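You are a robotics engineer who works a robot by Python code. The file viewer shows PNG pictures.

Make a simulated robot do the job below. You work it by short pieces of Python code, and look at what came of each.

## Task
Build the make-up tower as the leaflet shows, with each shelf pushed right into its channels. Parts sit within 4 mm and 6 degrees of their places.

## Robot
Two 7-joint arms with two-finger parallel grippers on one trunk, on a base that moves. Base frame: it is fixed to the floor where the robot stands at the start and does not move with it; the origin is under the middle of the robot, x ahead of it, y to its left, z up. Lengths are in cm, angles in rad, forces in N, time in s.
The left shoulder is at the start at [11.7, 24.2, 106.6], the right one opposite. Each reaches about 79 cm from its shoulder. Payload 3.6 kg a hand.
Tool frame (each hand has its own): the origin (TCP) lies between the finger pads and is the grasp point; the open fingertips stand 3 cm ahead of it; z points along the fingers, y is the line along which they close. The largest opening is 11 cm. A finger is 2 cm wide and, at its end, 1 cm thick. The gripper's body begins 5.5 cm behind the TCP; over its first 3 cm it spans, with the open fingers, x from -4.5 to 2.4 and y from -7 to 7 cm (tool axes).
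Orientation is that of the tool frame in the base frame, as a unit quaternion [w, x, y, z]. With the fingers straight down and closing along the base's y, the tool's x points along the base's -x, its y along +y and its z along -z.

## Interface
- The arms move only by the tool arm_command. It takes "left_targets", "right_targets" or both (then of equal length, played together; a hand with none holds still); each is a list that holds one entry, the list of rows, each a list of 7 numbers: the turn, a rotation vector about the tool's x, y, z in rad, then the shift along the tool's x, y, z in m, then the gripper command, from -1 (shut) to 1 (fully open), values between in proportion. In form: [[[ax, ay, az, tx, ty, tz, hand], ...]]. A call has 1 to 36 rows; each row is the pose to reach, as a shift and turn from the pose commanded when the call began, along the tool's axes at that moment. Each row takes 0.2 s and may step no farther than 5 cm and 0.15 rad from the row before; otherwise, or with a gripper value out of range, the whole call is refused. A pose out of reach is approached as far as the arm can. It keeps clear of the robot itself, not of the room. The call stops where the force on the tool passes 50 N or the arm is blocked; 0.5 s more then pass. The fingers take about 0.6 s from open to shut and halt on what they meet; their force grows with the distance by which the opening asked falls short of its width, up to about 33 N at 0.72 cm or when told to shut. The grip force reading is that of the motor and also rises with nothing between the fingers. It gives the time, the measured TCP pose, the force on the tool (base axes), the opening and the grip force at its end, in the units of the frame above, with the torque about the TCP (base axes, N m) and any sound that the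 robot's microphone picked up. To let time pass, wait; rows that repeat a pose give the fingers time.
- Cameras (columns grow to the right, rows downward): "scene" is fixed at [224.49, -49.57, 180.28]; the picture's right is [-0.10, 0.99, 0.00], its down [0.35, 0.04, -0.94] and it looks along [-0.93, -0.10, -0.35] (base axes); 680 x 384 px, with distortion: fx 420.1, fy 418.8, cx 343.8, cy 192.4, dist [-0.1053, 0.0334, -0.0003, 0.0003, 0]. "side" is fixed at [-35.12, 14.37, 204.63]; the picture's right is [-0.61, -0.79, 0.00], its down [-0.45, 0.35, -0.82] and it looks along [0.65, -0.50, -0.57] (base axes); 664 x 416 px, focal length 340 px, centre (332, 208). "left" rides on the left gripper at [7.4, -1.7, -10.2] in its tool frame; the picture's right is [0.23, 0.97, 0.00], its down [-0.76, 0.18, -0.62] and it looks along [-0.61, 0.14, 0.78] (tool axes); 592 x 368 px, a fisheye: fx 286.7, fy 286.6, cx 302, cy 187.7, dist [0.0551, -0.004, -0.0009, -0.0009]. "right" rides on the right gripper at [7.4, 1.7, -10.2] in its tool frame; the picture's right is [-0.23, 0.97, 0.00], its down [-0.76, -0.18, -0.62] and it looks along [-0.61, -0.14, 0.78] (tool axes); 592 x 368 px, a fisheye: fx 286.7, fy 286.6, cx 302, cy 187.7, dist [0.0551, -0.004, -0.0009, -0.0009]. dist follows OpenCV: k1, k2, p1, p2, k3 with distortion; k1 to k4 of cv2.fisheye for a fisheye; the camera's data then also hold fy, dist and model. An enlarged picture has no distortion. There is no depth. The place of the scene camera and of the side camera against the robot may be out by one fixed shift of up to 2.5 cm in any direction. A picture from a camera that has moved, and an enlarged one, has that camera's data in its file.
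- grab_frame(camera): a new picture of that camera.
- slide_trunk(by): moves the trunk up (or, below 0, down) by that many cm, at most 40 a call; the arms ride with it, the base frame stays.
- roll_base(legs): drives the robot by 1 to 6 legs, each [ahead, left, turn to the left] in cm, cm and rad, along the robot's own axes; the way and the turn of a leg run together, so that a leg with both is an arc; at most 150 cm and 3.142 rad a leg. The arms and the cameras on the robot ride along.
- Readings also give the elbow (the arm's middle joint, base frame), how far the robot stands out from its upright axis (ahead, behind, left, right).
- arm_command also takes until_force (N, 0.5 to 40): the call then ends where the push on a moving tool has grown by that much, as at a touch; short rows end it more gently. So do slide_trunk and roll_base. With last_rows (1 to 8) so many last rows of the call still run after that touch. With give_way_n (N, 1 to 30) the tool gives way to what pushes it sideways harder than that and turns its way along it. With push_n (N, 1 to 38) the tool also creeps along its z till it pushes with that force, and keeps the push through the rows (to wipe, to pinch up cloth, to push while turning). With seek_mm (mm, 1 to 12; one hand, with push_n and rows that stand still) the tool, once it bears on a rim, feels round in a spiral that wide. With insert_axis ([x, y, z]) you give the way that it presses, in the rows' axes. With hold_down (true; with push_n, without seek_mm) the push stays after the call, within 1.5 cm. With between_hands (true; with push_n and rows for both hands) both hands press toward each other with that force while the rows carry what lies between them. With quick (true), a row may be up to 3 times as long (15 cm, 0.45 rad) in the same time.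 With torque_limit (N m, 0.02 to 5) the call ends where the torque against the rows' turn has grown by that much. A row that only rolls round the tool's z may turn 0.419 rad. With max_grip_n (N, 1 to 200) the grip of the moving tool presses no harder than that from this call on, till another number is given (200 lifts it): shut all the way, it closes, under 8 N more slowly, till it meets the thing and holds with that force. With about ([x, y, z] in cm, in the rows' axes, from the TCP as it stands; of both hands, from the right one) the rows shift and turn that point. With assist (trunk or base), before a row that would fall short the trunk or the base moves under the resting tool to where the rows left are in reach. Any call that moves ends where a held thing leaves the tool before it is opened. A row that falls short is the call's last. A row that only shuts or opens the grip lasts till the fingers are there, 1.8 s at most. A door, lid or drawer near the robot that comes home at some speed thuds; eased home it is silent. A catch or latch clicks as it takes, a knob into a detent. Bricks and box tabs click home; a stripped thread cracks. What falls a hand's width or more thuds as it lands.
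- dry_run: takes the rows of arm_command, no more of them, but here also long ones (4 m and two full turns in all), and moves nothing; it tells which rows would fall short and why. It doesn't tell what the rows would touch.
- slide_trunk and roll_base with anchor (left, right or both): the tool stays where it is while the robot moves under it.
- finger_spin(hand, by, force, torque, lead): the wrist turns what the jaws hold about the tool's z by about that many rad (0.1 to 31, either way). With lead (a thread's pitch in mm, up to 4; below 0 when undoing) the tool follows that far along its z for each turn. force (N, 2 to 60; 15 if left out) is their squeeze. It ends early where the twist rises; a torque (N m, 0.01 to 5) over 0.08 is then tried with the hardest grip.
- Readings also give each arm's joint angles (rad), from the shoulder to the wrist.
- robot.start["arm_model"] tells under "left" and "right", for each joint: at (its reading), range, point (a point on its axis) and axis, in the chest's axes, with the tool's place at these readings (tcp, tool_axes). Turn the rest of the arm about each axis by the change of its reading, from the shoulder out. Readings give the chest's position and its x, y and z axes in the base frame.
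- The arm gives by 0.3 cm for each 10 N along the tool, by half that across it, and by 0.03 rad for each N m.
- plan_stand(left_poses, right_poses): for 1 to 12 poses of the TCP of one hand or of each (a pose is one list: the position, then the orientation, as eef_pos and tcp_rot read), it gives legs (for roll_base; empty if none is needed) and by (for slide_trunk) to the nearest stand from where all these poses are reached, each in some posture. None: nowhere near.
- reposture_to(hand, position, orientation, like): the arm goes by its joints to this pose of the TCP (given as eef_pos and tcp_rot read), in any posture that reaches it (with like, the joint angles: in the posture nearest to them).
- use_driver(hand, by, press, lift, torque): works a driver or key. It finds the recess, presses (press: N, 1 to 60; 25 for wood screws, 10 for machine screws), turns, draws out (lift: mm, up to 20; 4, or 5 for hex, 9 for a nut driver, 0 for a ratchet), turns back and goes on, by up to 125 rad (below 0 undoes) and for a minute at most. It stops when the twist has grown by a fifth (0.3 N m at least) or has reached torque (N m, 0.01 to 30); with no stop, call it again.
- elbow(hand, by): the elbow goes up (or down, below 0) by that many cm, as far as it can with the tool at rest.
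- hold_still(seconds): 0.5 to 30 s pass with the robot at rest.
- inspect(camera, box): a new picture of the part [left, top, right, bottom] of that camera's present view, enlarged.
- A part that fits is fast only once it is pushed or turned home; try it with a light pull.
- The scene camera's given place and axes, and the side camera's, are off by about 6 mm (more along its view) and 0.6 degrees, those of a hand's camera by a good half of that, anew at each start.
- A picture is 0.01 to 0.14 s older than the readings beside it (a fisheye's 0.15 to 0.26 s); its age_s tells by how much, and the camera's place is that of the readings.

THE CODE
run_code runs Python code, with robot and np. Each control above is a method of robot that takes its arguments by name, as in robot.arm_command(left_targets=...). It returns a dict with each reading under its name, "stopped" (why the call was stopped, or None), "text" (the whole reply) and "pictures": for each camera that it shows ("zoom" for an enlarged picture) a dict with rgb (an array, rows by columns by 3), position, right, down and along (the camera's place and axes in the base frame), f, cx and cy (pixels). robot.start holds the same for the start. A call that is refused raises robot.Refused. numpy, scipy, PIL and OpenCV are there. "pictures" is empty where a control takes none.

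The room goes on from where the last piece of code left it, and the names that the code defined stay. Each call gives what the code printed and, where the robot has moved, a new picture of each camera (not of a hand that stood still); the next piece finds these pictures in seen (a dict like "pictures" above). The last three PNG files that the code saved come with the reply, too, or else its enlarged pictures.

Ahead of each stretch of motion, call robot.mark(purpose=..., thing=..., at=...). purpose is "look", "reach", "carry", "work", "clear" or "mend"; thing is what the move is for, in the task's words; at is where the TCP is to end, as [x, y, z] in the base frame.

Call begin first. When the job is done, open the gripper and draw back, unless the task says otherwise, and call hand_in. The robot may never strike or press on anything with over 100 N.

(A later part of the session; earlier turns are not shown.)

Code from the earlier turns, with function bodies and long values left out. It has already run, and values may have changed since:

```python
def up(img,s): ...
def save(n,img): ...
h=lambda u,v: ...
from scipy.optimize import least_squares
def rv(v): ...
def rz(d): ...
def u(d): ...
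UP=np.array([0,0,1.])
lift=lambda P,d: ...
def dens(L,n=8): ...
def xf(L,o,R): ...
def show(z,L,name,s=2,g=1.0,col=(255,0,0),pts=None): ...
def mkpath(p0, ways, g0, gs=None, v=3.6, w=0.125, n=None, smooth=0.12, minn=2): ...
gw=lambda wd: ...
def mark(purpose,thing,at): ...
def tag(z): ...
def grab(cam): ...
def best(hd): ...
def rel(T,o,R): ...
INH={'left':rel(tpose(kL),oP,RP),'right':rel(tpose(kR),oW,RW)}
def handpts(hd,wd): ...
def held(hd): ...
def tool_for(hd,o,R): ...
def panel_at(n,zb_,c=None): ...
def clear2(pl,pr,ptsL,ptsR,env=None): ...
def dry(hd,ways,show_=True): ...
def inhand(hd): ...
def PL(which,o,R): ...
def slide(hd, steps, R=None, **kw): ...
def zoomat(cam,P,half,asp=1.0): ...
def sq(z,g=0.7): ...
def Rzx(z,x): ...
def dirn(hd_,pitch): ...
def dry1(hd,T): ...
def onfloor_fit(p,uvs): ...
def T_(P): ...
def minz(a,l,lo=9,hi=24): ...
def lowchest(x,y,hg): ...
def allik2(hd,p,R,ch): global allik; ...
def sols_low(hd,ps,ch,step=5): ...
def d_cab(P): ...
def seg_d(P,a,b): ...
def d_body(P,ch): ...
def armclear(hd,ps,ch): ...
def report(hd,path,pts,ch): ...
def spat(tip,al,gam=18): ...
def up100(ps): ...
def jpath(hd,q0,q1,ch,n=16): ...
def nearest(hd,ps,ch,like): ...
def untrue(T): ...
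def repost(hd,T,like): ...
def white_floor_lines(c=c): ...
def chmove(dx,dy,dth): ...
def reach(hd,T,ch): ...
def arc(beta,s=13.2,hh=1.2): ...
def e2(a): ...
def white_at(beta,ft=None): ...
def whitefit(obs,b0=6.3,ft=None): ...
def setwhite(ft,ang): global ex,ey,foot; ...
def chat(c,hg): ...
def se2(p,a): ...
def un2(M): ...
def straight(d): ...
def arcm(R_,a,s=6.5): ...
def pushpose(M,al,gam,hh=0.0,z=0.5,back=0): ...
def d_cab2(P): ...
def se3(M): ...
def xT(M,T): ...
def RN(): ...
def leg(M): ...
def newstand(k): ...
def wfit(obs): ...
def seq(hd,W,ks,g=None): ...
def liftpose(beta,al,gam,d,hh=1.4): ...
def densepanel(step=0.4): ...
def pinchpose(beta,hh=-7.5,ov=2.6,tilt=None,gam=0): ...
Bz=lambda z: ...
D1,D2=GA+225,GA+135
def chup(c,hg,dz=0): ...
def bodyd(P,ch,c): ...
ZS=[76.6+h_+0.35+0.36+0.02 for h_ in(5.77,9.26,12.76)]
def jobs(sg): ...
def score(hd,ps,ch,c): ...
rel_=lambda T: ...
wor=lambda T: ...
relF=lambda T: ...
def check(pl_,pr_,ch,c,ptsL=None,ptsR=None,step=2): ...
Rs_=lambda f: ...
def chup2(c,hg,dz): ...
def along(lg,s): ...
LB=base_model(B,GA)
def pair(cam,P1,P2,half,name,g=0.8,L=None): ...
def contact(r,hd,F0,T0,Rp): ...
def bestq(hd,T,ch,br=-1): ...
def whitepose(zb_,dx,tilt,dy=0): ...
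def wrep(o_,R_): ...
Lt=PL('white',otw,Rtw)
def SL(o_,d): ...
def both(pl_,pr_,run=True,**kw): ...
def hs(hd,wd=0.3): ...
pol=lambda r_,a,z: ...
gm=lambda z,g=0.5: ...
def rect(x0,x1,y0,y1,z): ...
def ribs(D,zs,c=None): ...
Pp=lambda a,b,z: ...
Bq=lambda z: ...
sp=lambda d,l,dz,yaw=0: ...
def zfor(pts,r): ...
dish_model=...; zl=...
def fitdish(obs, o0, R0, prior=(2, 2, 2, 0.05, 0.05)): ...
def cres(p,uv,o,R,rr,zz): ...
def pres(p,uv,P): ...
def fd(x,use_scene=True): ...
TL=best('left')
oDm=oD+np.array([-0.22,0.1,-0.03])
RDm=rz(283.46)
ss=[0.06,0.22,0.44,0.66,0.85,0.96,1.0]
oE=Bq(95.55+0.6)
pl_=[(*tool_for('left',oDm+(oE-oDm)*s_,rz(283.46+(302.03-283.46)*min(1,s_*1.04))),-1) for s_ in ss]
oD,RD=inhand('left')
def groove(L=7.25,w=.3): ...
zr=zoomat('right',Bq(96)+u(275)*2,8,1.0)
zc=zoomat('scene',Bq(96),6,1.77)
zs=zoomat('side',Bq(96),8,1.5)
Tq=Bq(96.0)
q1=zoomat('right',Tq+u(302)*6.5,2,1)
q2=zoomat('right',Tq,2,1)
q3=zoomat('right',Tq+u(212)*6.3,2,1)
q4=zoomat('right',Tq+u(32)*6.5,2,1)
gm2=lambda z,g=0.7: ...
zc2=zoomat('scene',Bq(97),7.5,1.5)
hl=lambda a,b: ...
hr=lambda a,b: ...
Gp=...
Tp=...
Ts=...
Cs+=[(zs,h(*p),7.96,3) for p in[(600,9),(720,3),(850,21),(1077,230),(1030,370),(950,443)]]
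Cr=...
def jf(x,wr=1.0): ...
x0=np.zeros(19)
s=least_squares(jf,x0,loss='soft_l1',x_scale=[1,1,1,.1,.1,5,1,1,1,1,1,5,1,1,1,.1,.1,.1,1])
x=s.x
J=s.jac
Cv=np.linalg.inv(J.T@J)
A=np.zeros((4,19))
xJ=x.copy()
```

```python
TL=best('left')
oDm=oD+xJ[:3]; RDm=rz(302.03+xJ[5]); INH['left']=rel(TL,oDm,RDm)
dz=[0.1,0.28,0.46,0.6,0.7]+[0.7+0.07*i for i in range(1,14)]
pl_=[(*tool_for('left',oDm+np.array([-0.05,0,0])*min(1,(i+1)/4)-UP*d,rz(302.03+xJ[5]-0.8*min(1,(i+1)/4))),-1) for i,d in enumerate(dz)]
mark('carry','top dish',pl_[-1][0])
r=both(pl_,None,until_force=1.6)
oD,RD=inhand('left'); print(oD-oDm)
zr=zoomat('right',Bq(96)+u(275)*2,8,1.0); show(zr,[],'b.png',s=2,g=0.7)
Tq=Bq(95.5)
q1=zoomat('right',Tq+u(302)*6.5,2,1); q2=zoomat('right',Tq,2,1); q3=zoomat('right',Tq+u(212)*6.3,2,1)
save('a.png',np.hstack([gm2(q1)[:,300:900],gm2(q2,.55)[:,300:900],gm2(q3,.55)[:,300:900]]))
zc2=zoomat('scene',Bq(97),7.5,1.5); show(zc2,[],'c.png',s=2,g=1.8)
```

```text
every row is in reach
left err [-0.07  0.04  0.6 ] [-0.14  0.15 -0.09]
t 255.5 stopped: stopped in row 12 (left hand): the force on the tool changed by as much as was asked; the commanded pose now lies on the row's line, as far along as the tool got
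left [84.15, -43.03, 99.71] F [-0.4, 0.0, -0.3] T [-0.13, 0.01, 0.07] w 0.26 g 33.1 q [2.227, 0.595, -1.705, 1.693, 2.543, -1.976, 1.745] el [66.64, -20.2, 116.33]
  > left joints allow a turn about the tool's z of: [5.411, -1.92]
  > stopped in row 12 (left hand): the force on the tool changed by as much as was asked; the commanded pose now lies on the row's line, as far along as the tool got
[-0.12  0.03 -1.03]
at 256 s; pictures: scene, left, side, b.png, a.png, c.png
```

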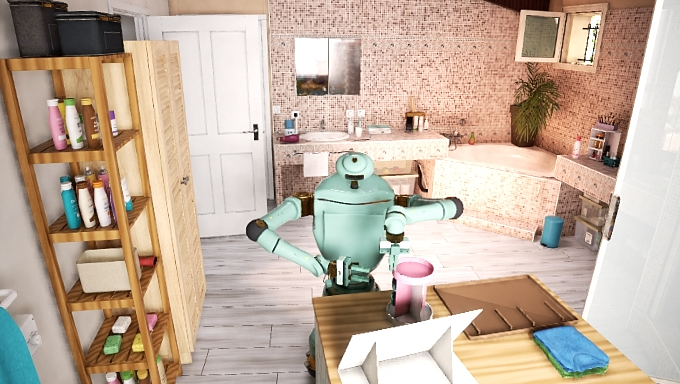

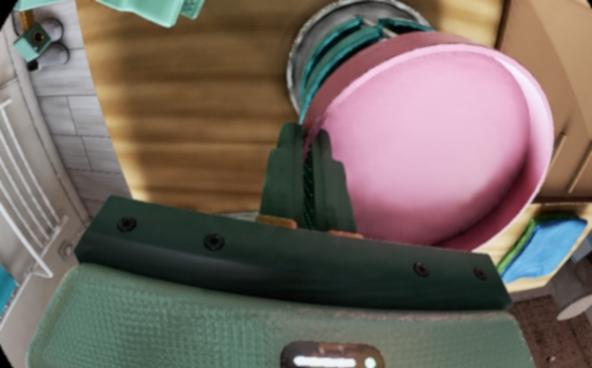

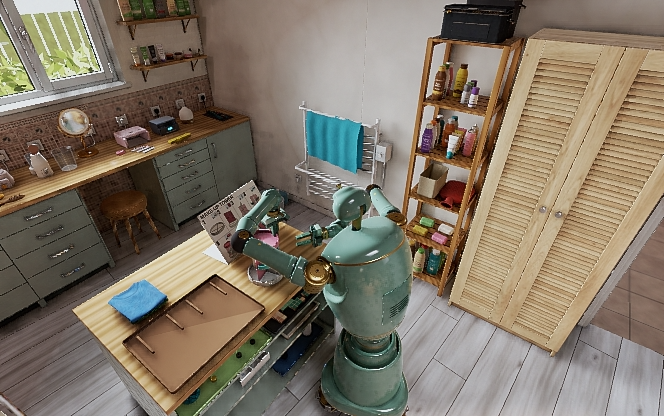

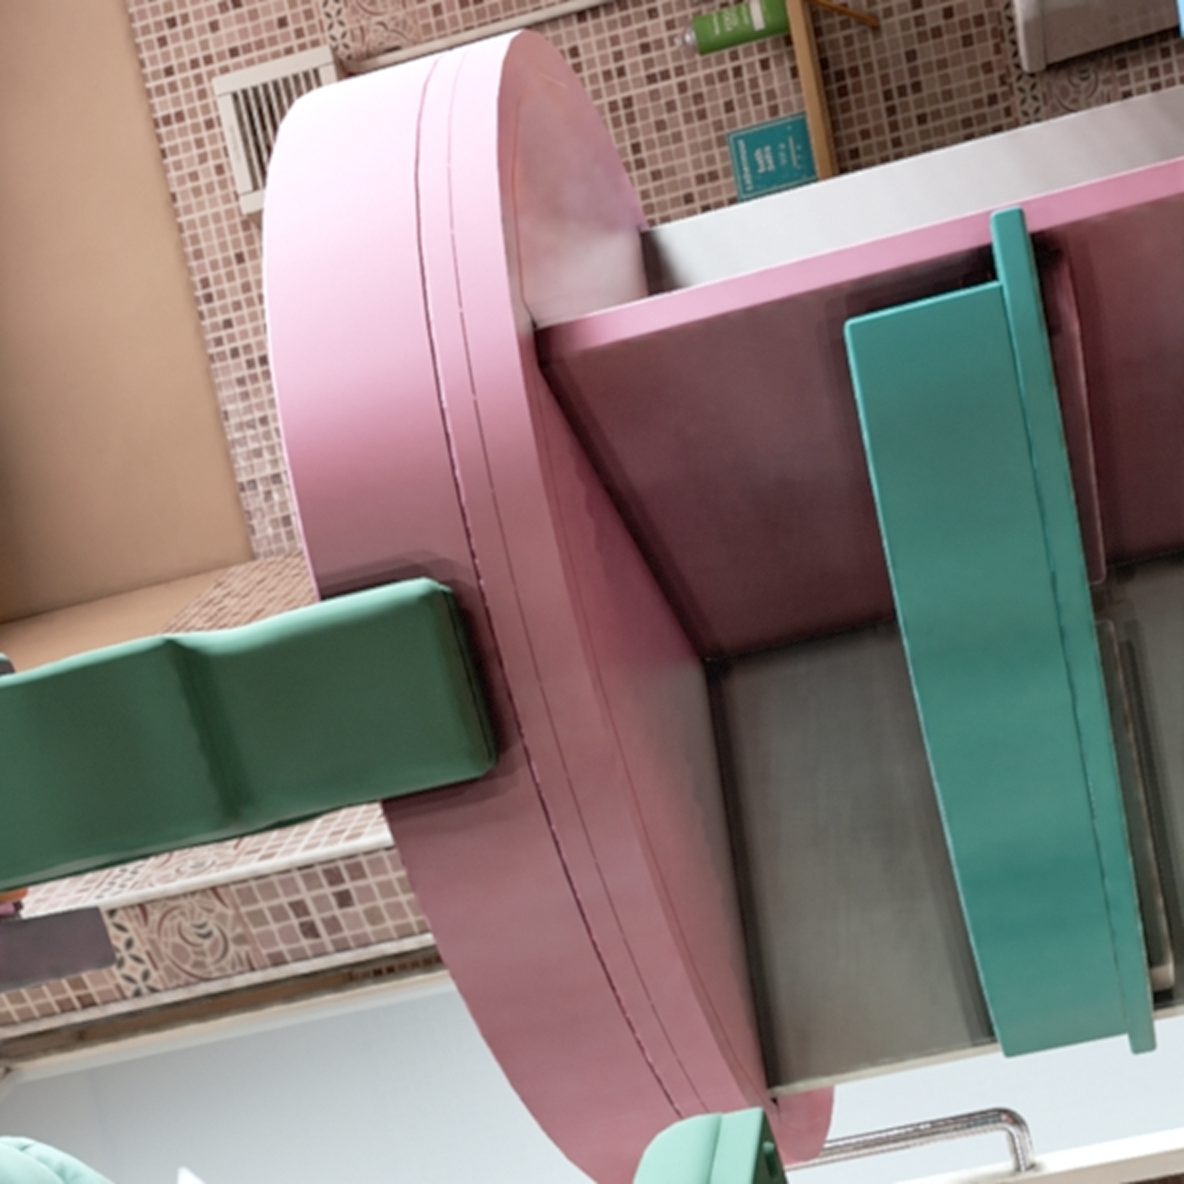

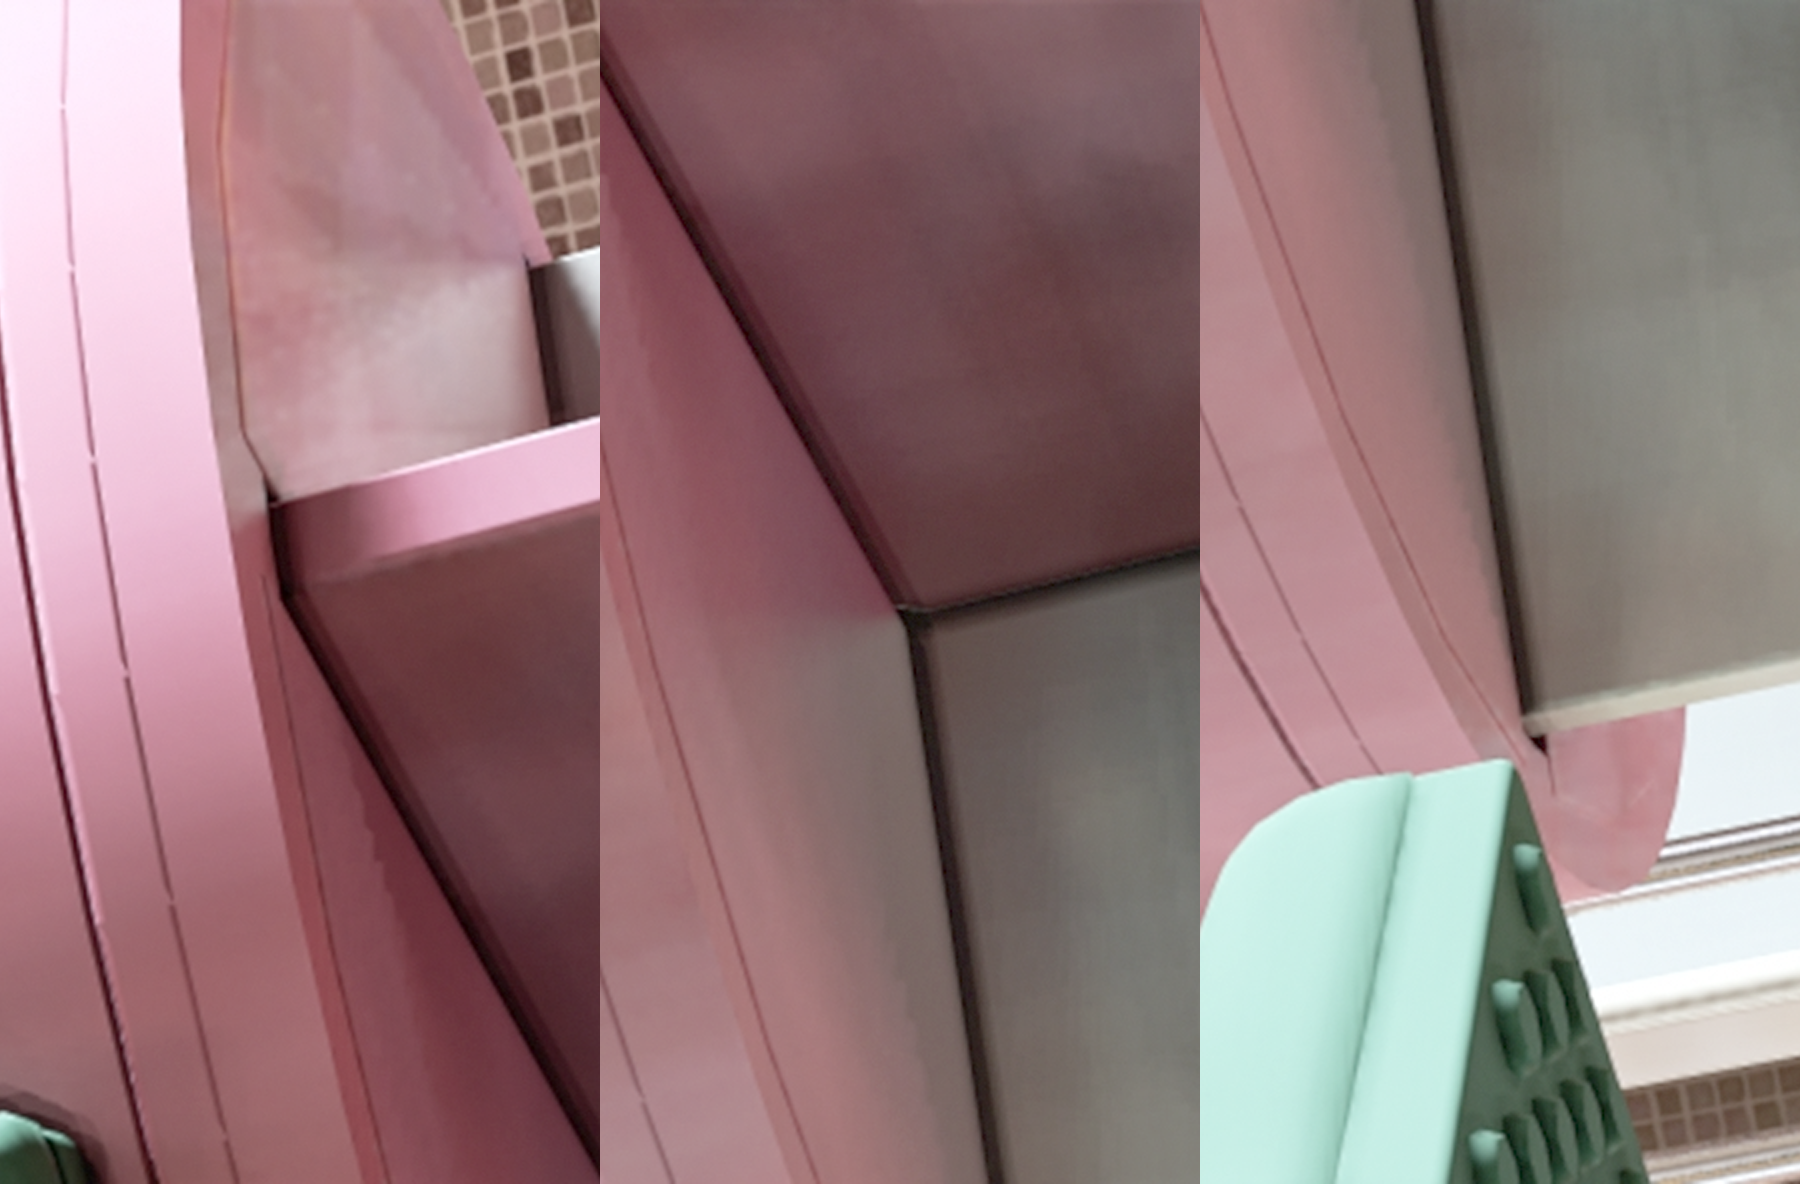

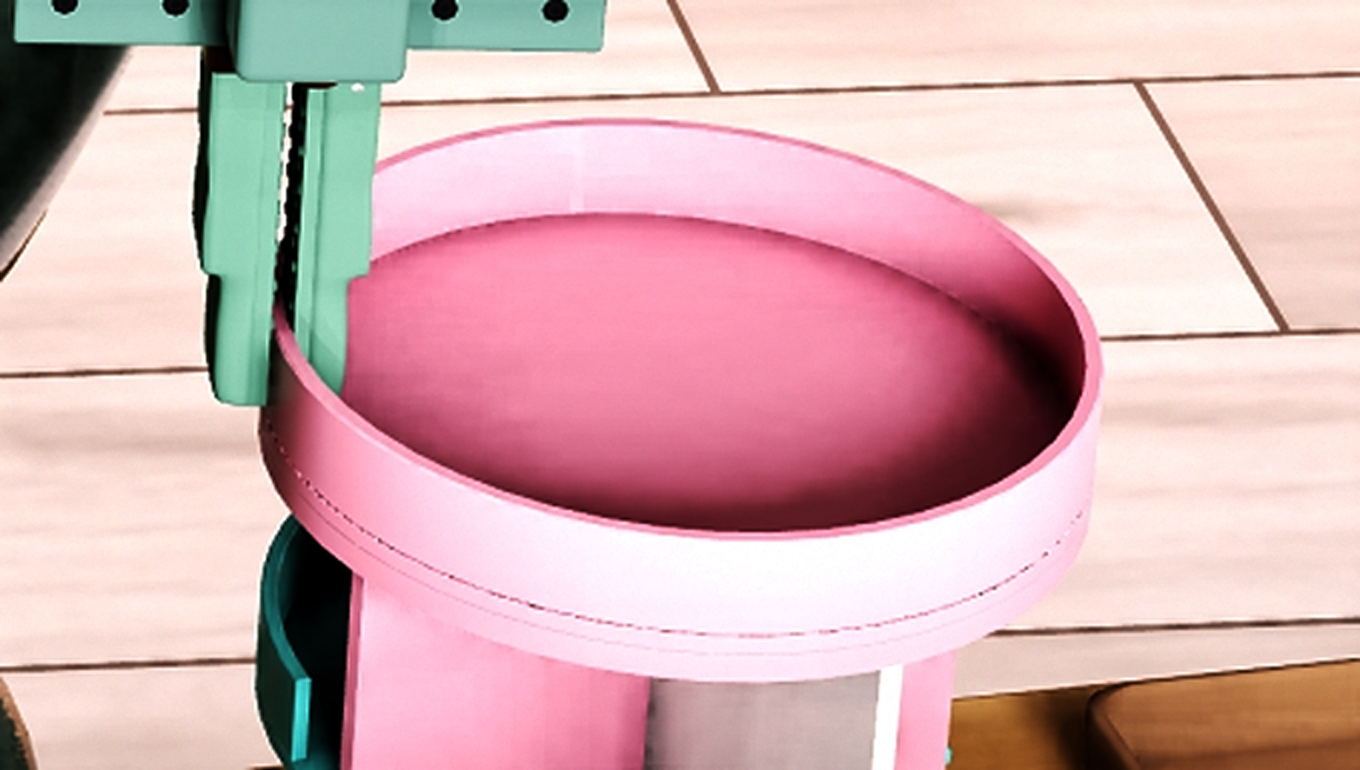

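```python
st=[-UP*d for d in[0.07,0.17,0.27,0.35,0.41,0.46,0.51,0.56,0.61,0.66,0.71]]
mark('work','top dish',best('left')[0]-UP*0.5)
r=slide('left',st,until_force=3.5)
oD,RD=inhand('left'); print(oD-oDm)
zr=zoomat('right',Bq(96)+u(275)*2,8,1.0); show(zr,[],'b.png',s=2,g=0.7)
zc2=zoomat('scene',Bq(97),7.5,1.5); show(zc2,xf(dish_model(),Bq(94.95)+np.array([.08,0,0]),np.eye(3)),'c.png',s=2,g=1.8)
```

```text
t 258.4 stopped: stopped in row 11 (left hand): the force on the tool changed by as much as was asked; the commanded pose now lies on the row's line, as far along as the tool got
left [84.31, -42.92, 99.28] F [0.4, -0.3, -0.4] T [-0.1, -0.03, 0.01] w 0.26 g 33.0 q [2.218, 0.597, -1.707, 1.696, 2.531, -1.969, 1.742] el [66.45, -20.0, 116.62]
  > left joints allow a turn about the tool's z of: [5.411, -1.92]
  > stopped in row 11 (left hand): the force on the tool changed by as much as was asked; the commanded pose now lies on the row's line, as far along as the tool got
moved [ 0.08  0.07 -0.45]
[-0.03  0.12 -1.45]
at 258 s; pictures: scene, left, side, b.png, c.png
```

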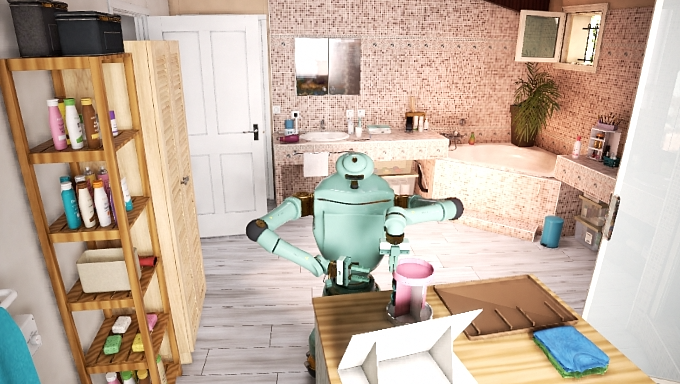

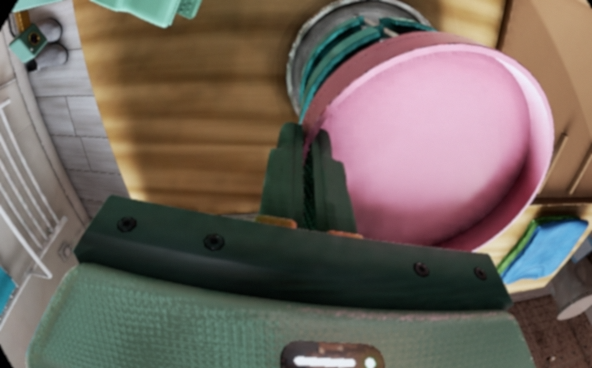

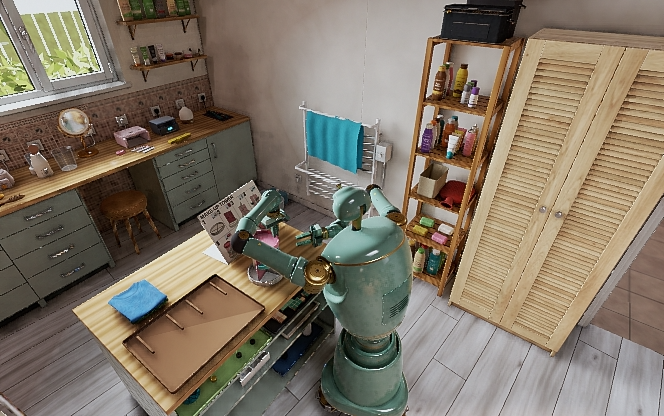

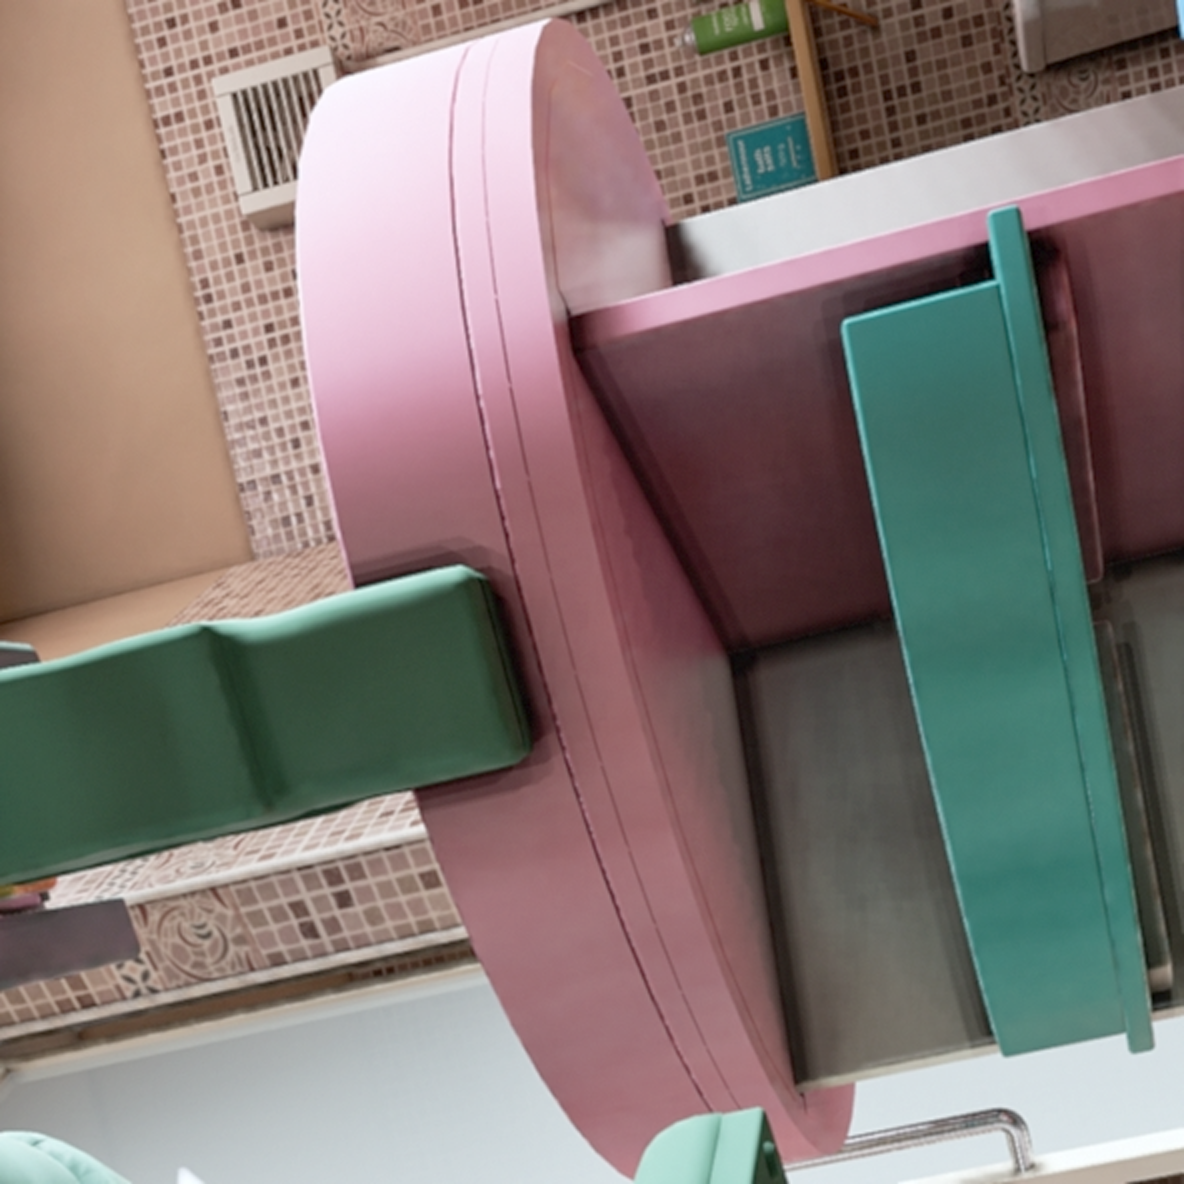

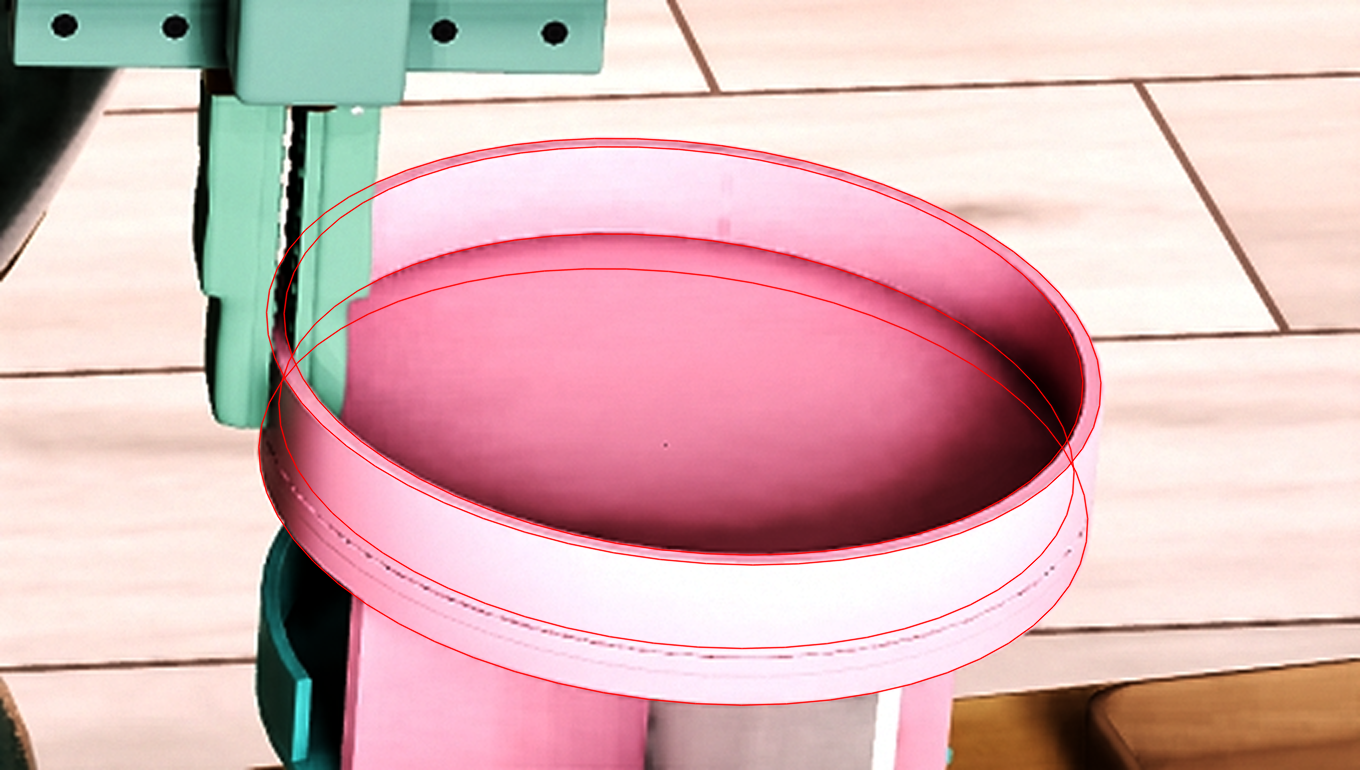

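```python
T0=best('left'); g=gw(2.2)
W=[lift(T0,4.5),(np.array([77.5,-50,109.]),T0[1])]
pl_=[(T0[0],T0[1],g)]+mkpath(T0,W,g,[g,gw(6)],v=2.6,smooth=0.08)
print([((p[0]-T0[0]).round(1),round(p[2],2)) for p in pl_])
mark('clear','top dish',W[-1][0])
r=both(pl_,None)
zr=zoomat('right',Bq(88),12,1.0); show(zr,[],'b.png',s=2,g=0.7)
zc2=zoomat('scene',Bq(88),13,1.5); show(zc2,xf(dish_model(),Bq(94.95)+np.array([.08,0,0]),np.eye(3))+LB+SL(Bq(ZS[0]),D1)+SL(Bq(ZS[2]),D1),'c.png',s=2,g=1.3)
za=zoomat('left',Bq(87),11,1.0); show(za,[],'a.png',s=2,g=0.7)
```

```text
[(array([0., 0., 0.]), -0.6), (array([-0. , -0. ,  0.5]), -0.6), (array([-0. , -0. ,  1.9]), -0.6), (array([-0.2, -0.2,  4. ]), -0.58), (array([-1.3, -1.4,  5.5]), -0.47), (array([-2.7, -2.9,  6.6]), -0.32), (array([-4.1, -4.4,  7.7]), -0.17), (array([-5.5, -5.9,  8.8]), -0.03), (array([-6.3, -6.8,  9.5]), 0.06), (array([-6.6, -7.1,  9.7]), 0.09)]
every row is in reach
left err [ 0.   -0.07  0.12] [-0.4  -0.11  0.01]
t 261.7 stopped: None
left [77.7, -50.17, 109.2] F [-0.2, -0.1, 0.0] T [-0.03, -0.01, 0.01] w 6.05 g 0.0 q [2.503, 0.452, -1.702, 1.73, 2.841, -2.007, 1.939] el [64.59, -24.31, 124.34]
  > left joints allow a turn about the tool's z of: [5.236, -1.222]
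at 262 s; pictures: scene, left, side, b.png, c.png, a.png
```

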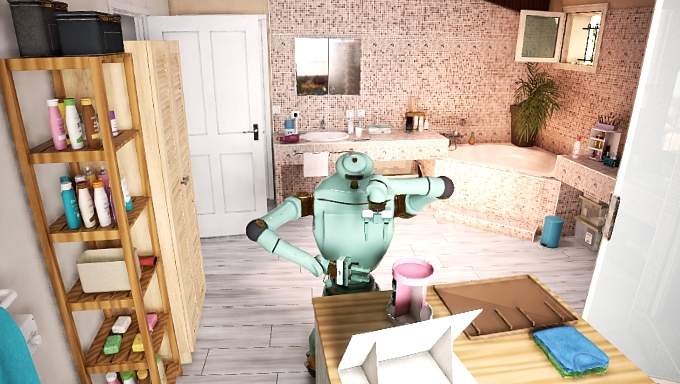

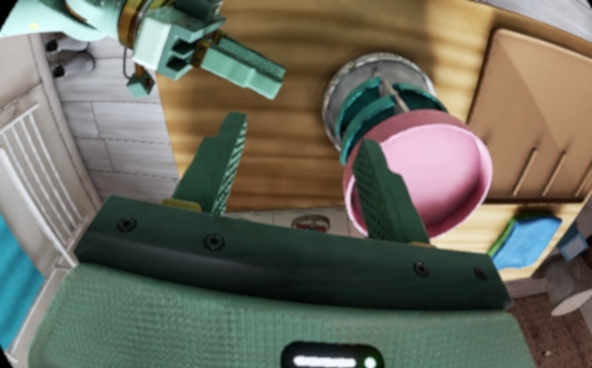

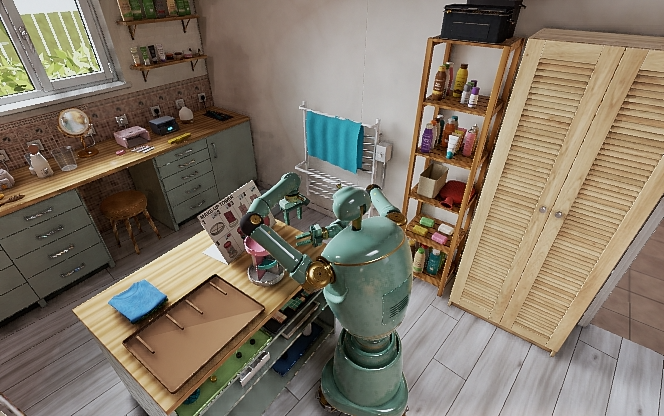

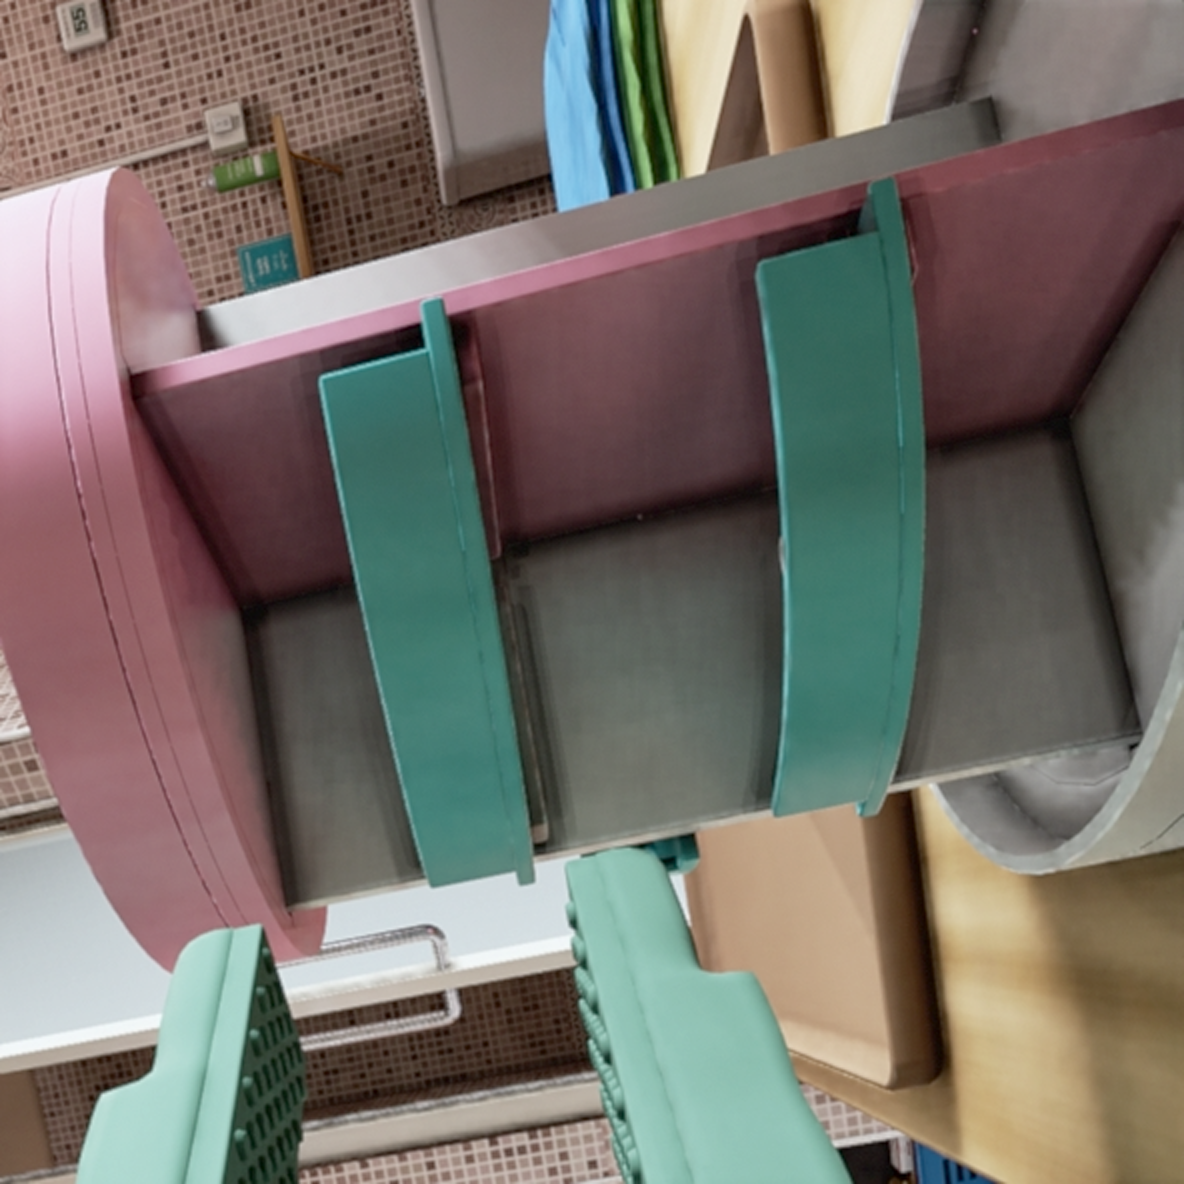

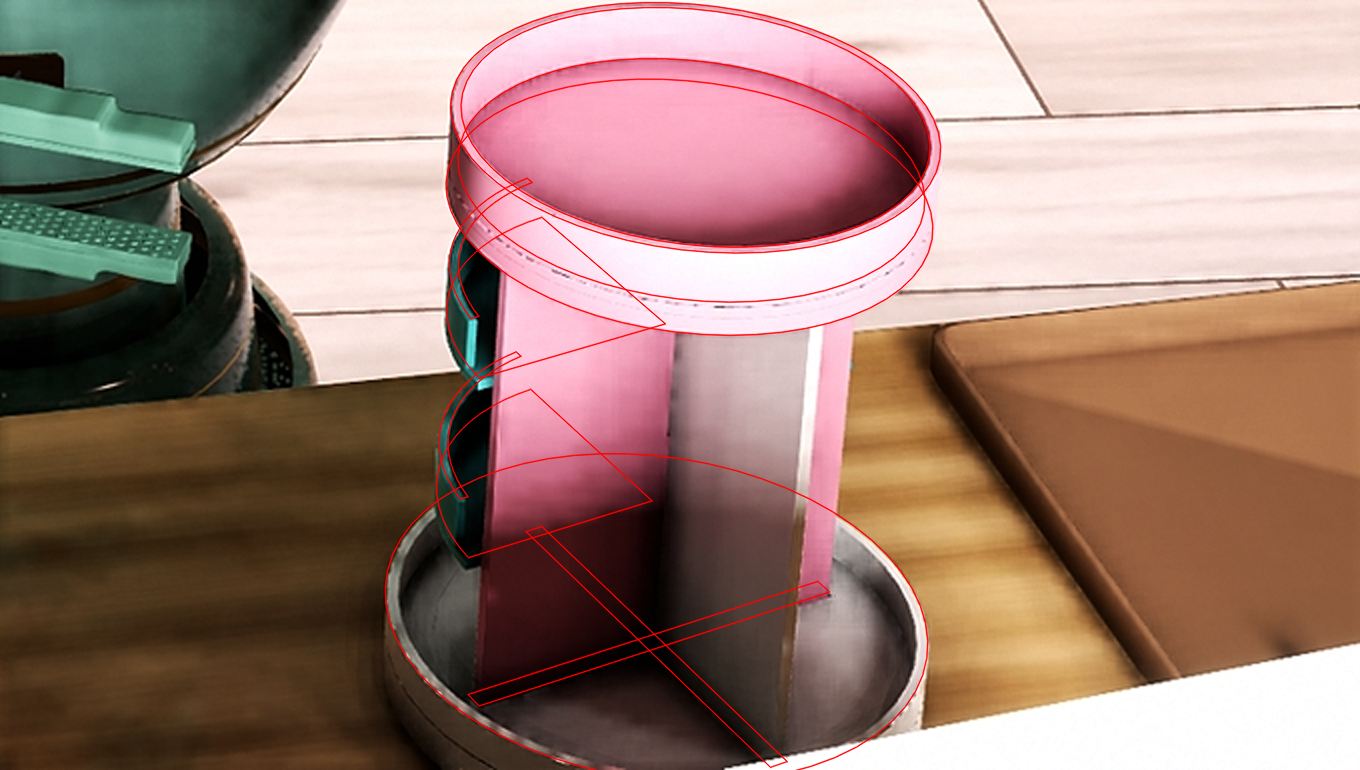

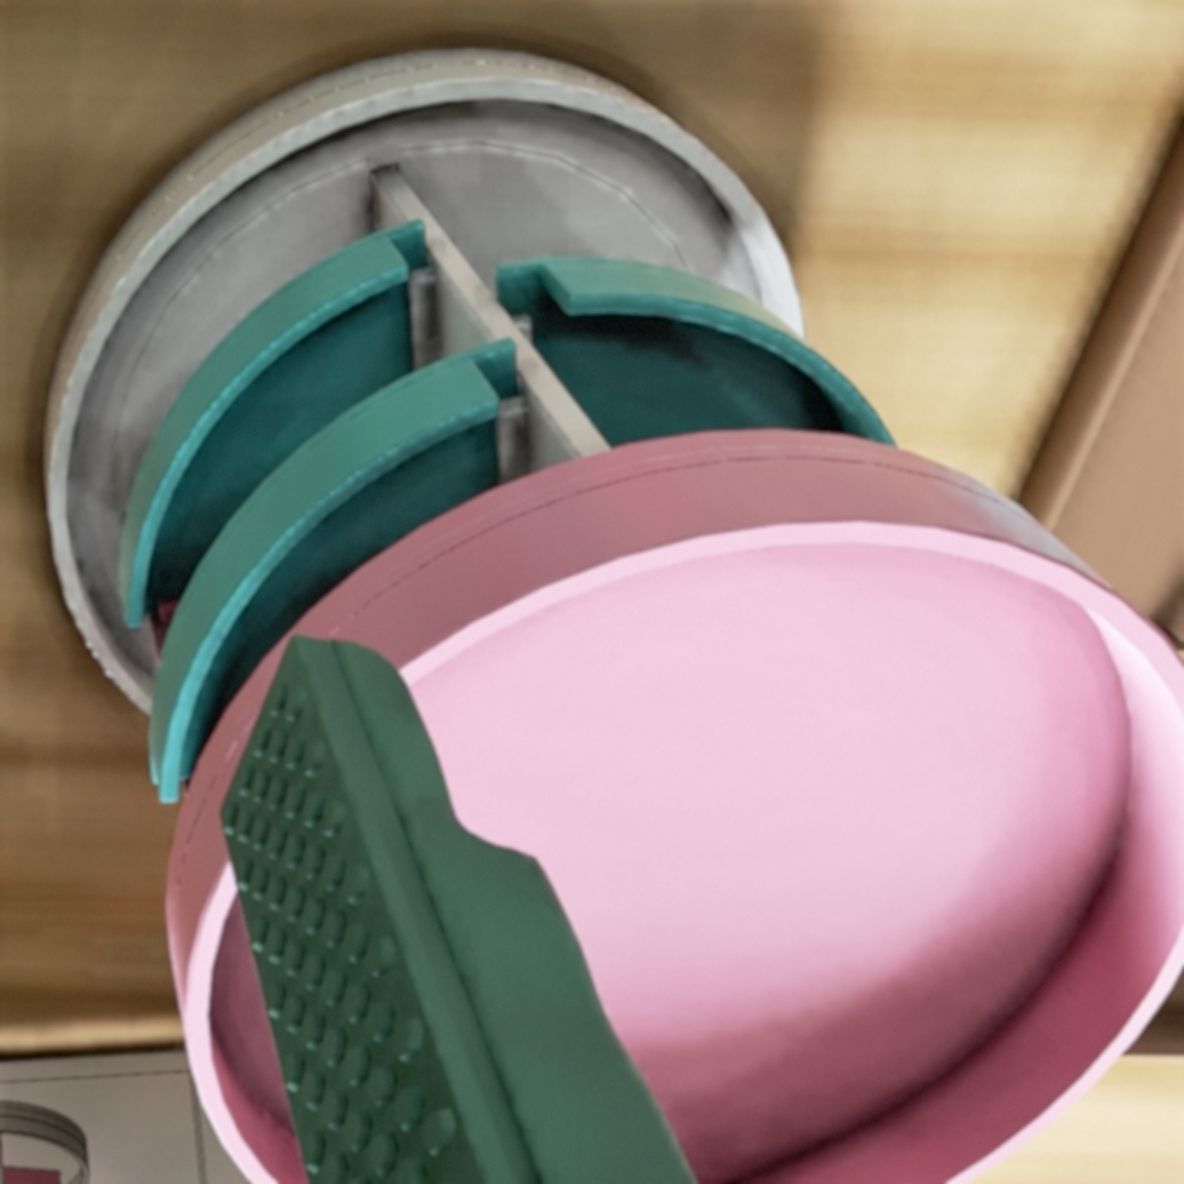

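```python
La=SL(Bq(ZS[0]),D1)+SL(Bq(ZS[2]),D1)+SL(Bq(ZS[1]),D2)
z1=zoomat('left',Bq(87)+6*u(215),6.5,1.0); show(z1,La+Lt[:4],'a.png',s=2,g=0.6)
zs=zoomat('side',Bq(86),11,1.4); show(zs,SL(Bq(ZS[1]),D2)+LB,'b.png',s=2,g=0.7)
ims=[]
for c in('scene','side'):
    a=robot.start['pictures'][c]['rgb']; b=grab(c)['rgb']; ims.append(np.hstack([a,b]))
Wd=max(i.shape[1] for i in ims); save('c.png',np.vstack([np.pad(i,((0,0),(0,Wd-i.shape[1]),(0,0))) for i in ims]))
```

```text
at 262 s; pictures: a.png, b.png, c.png
```

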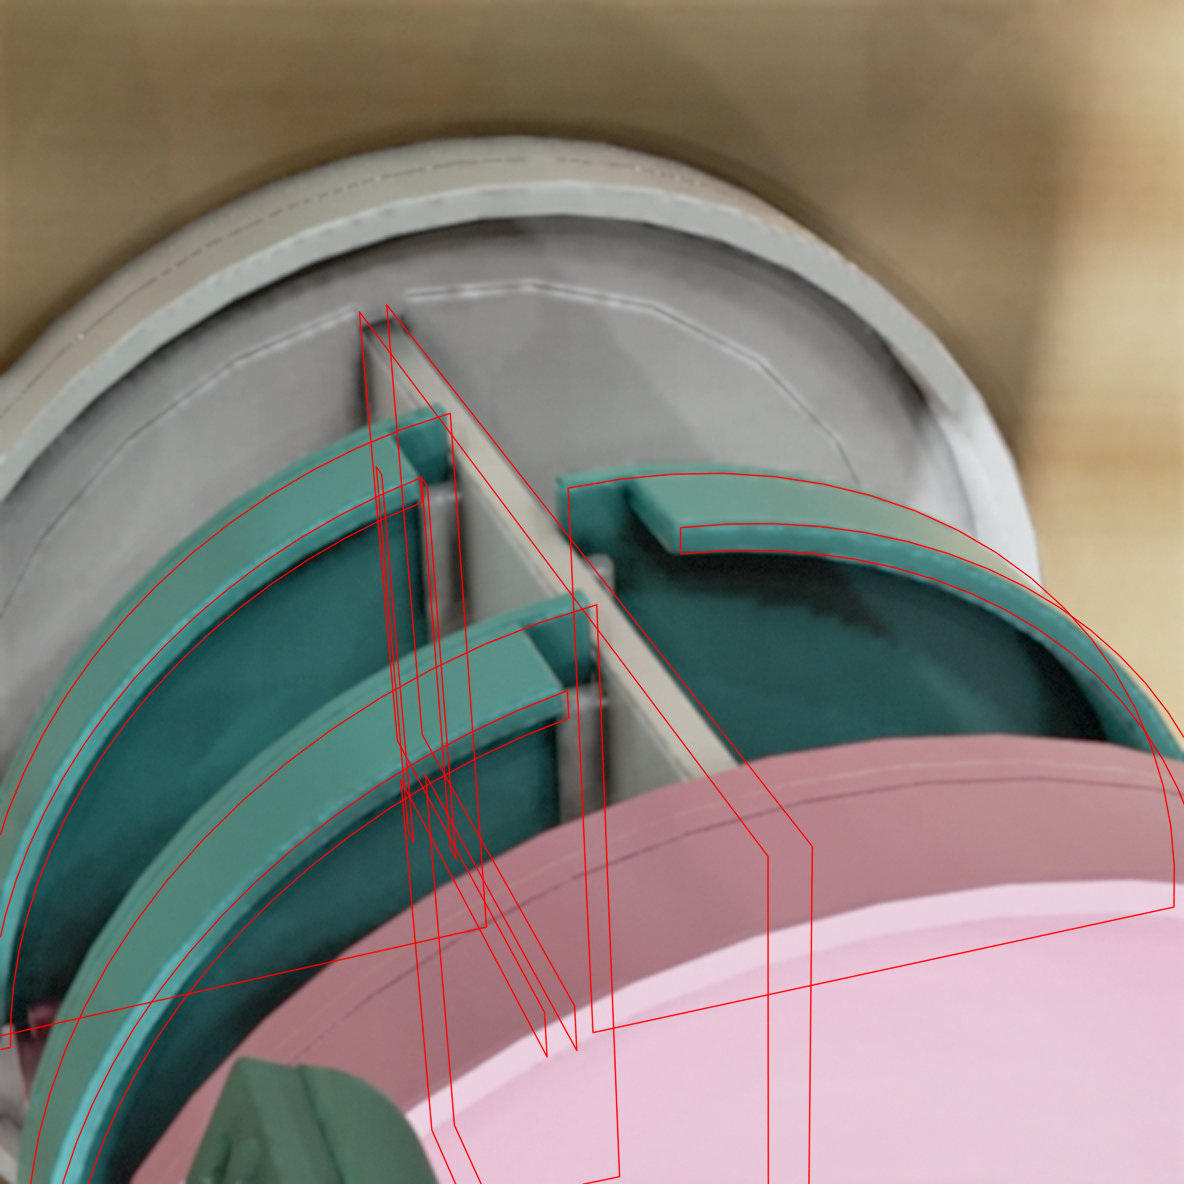

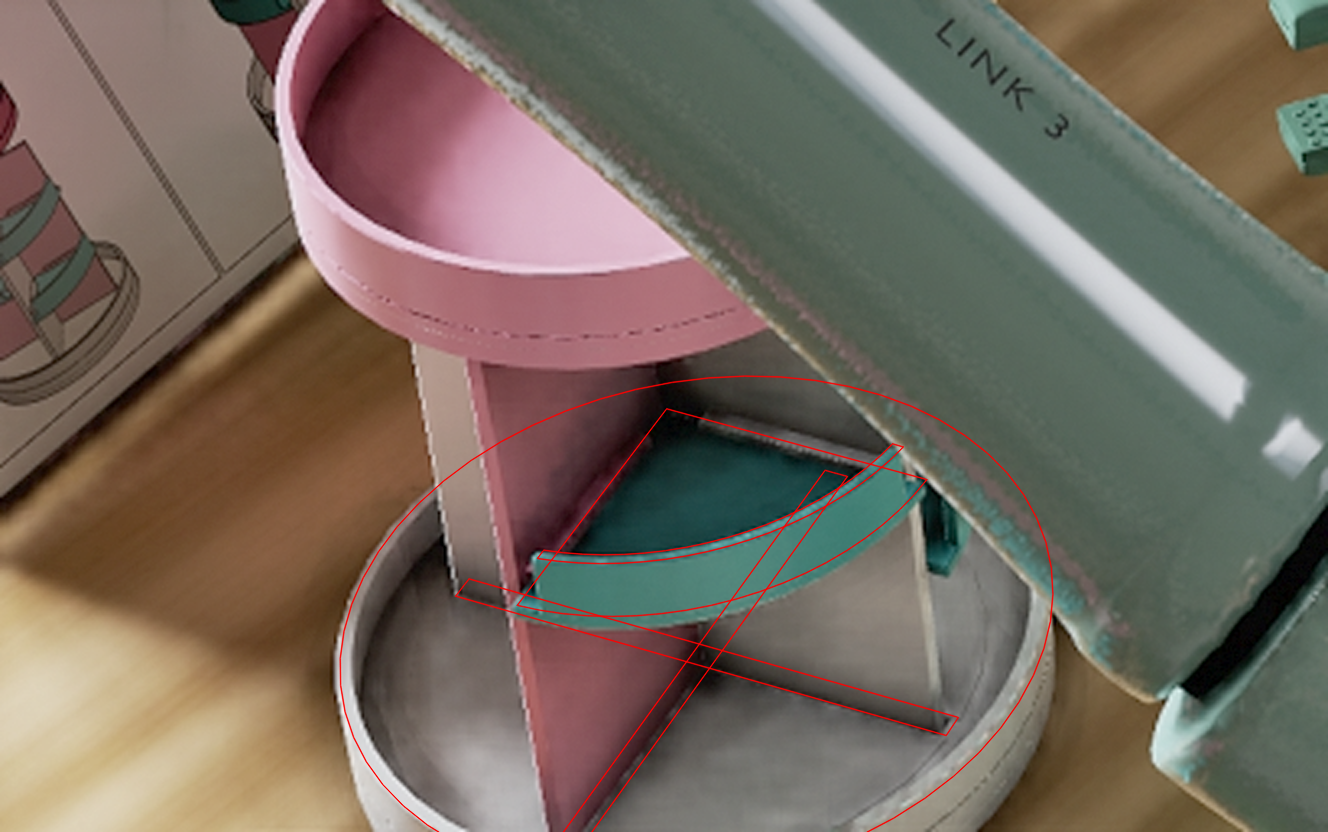

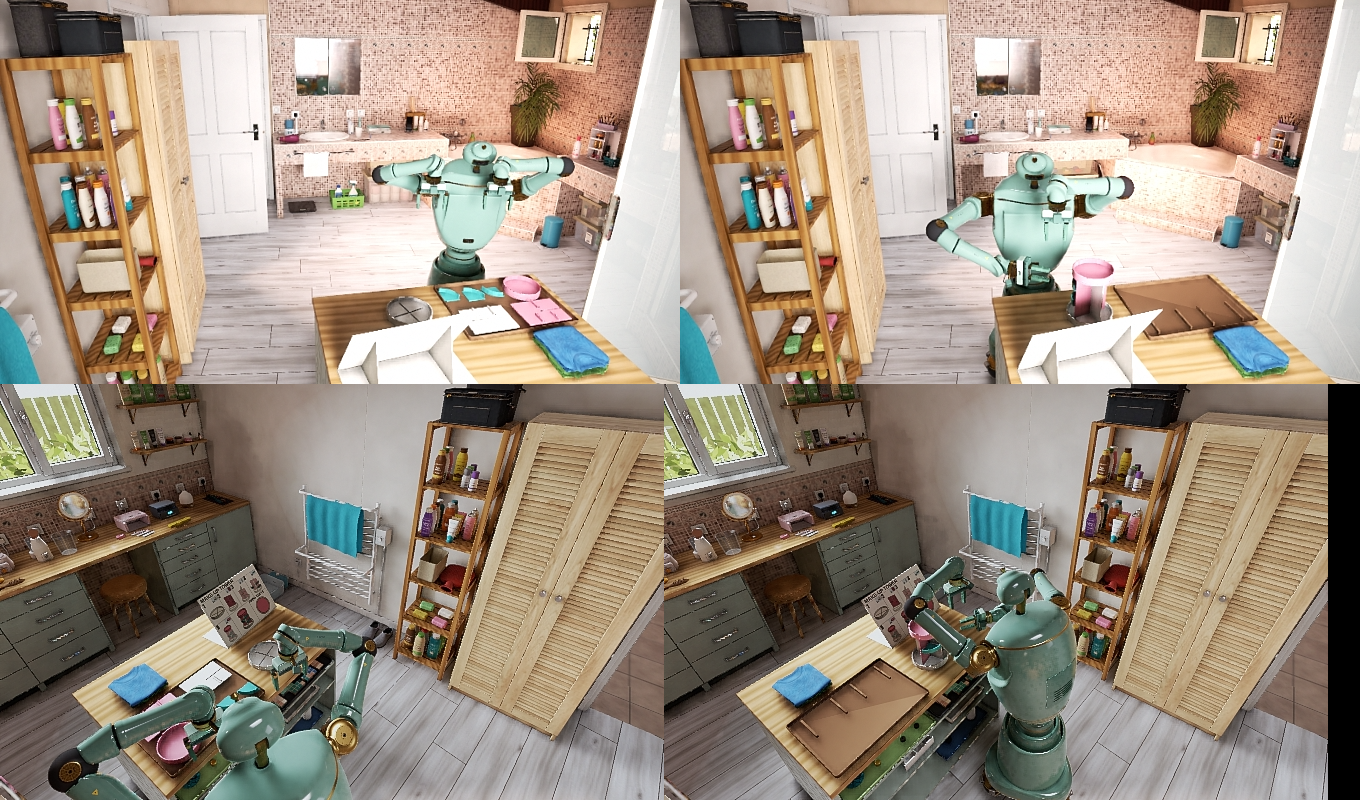

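Request:
hand_in()

```text
Handed in.
```

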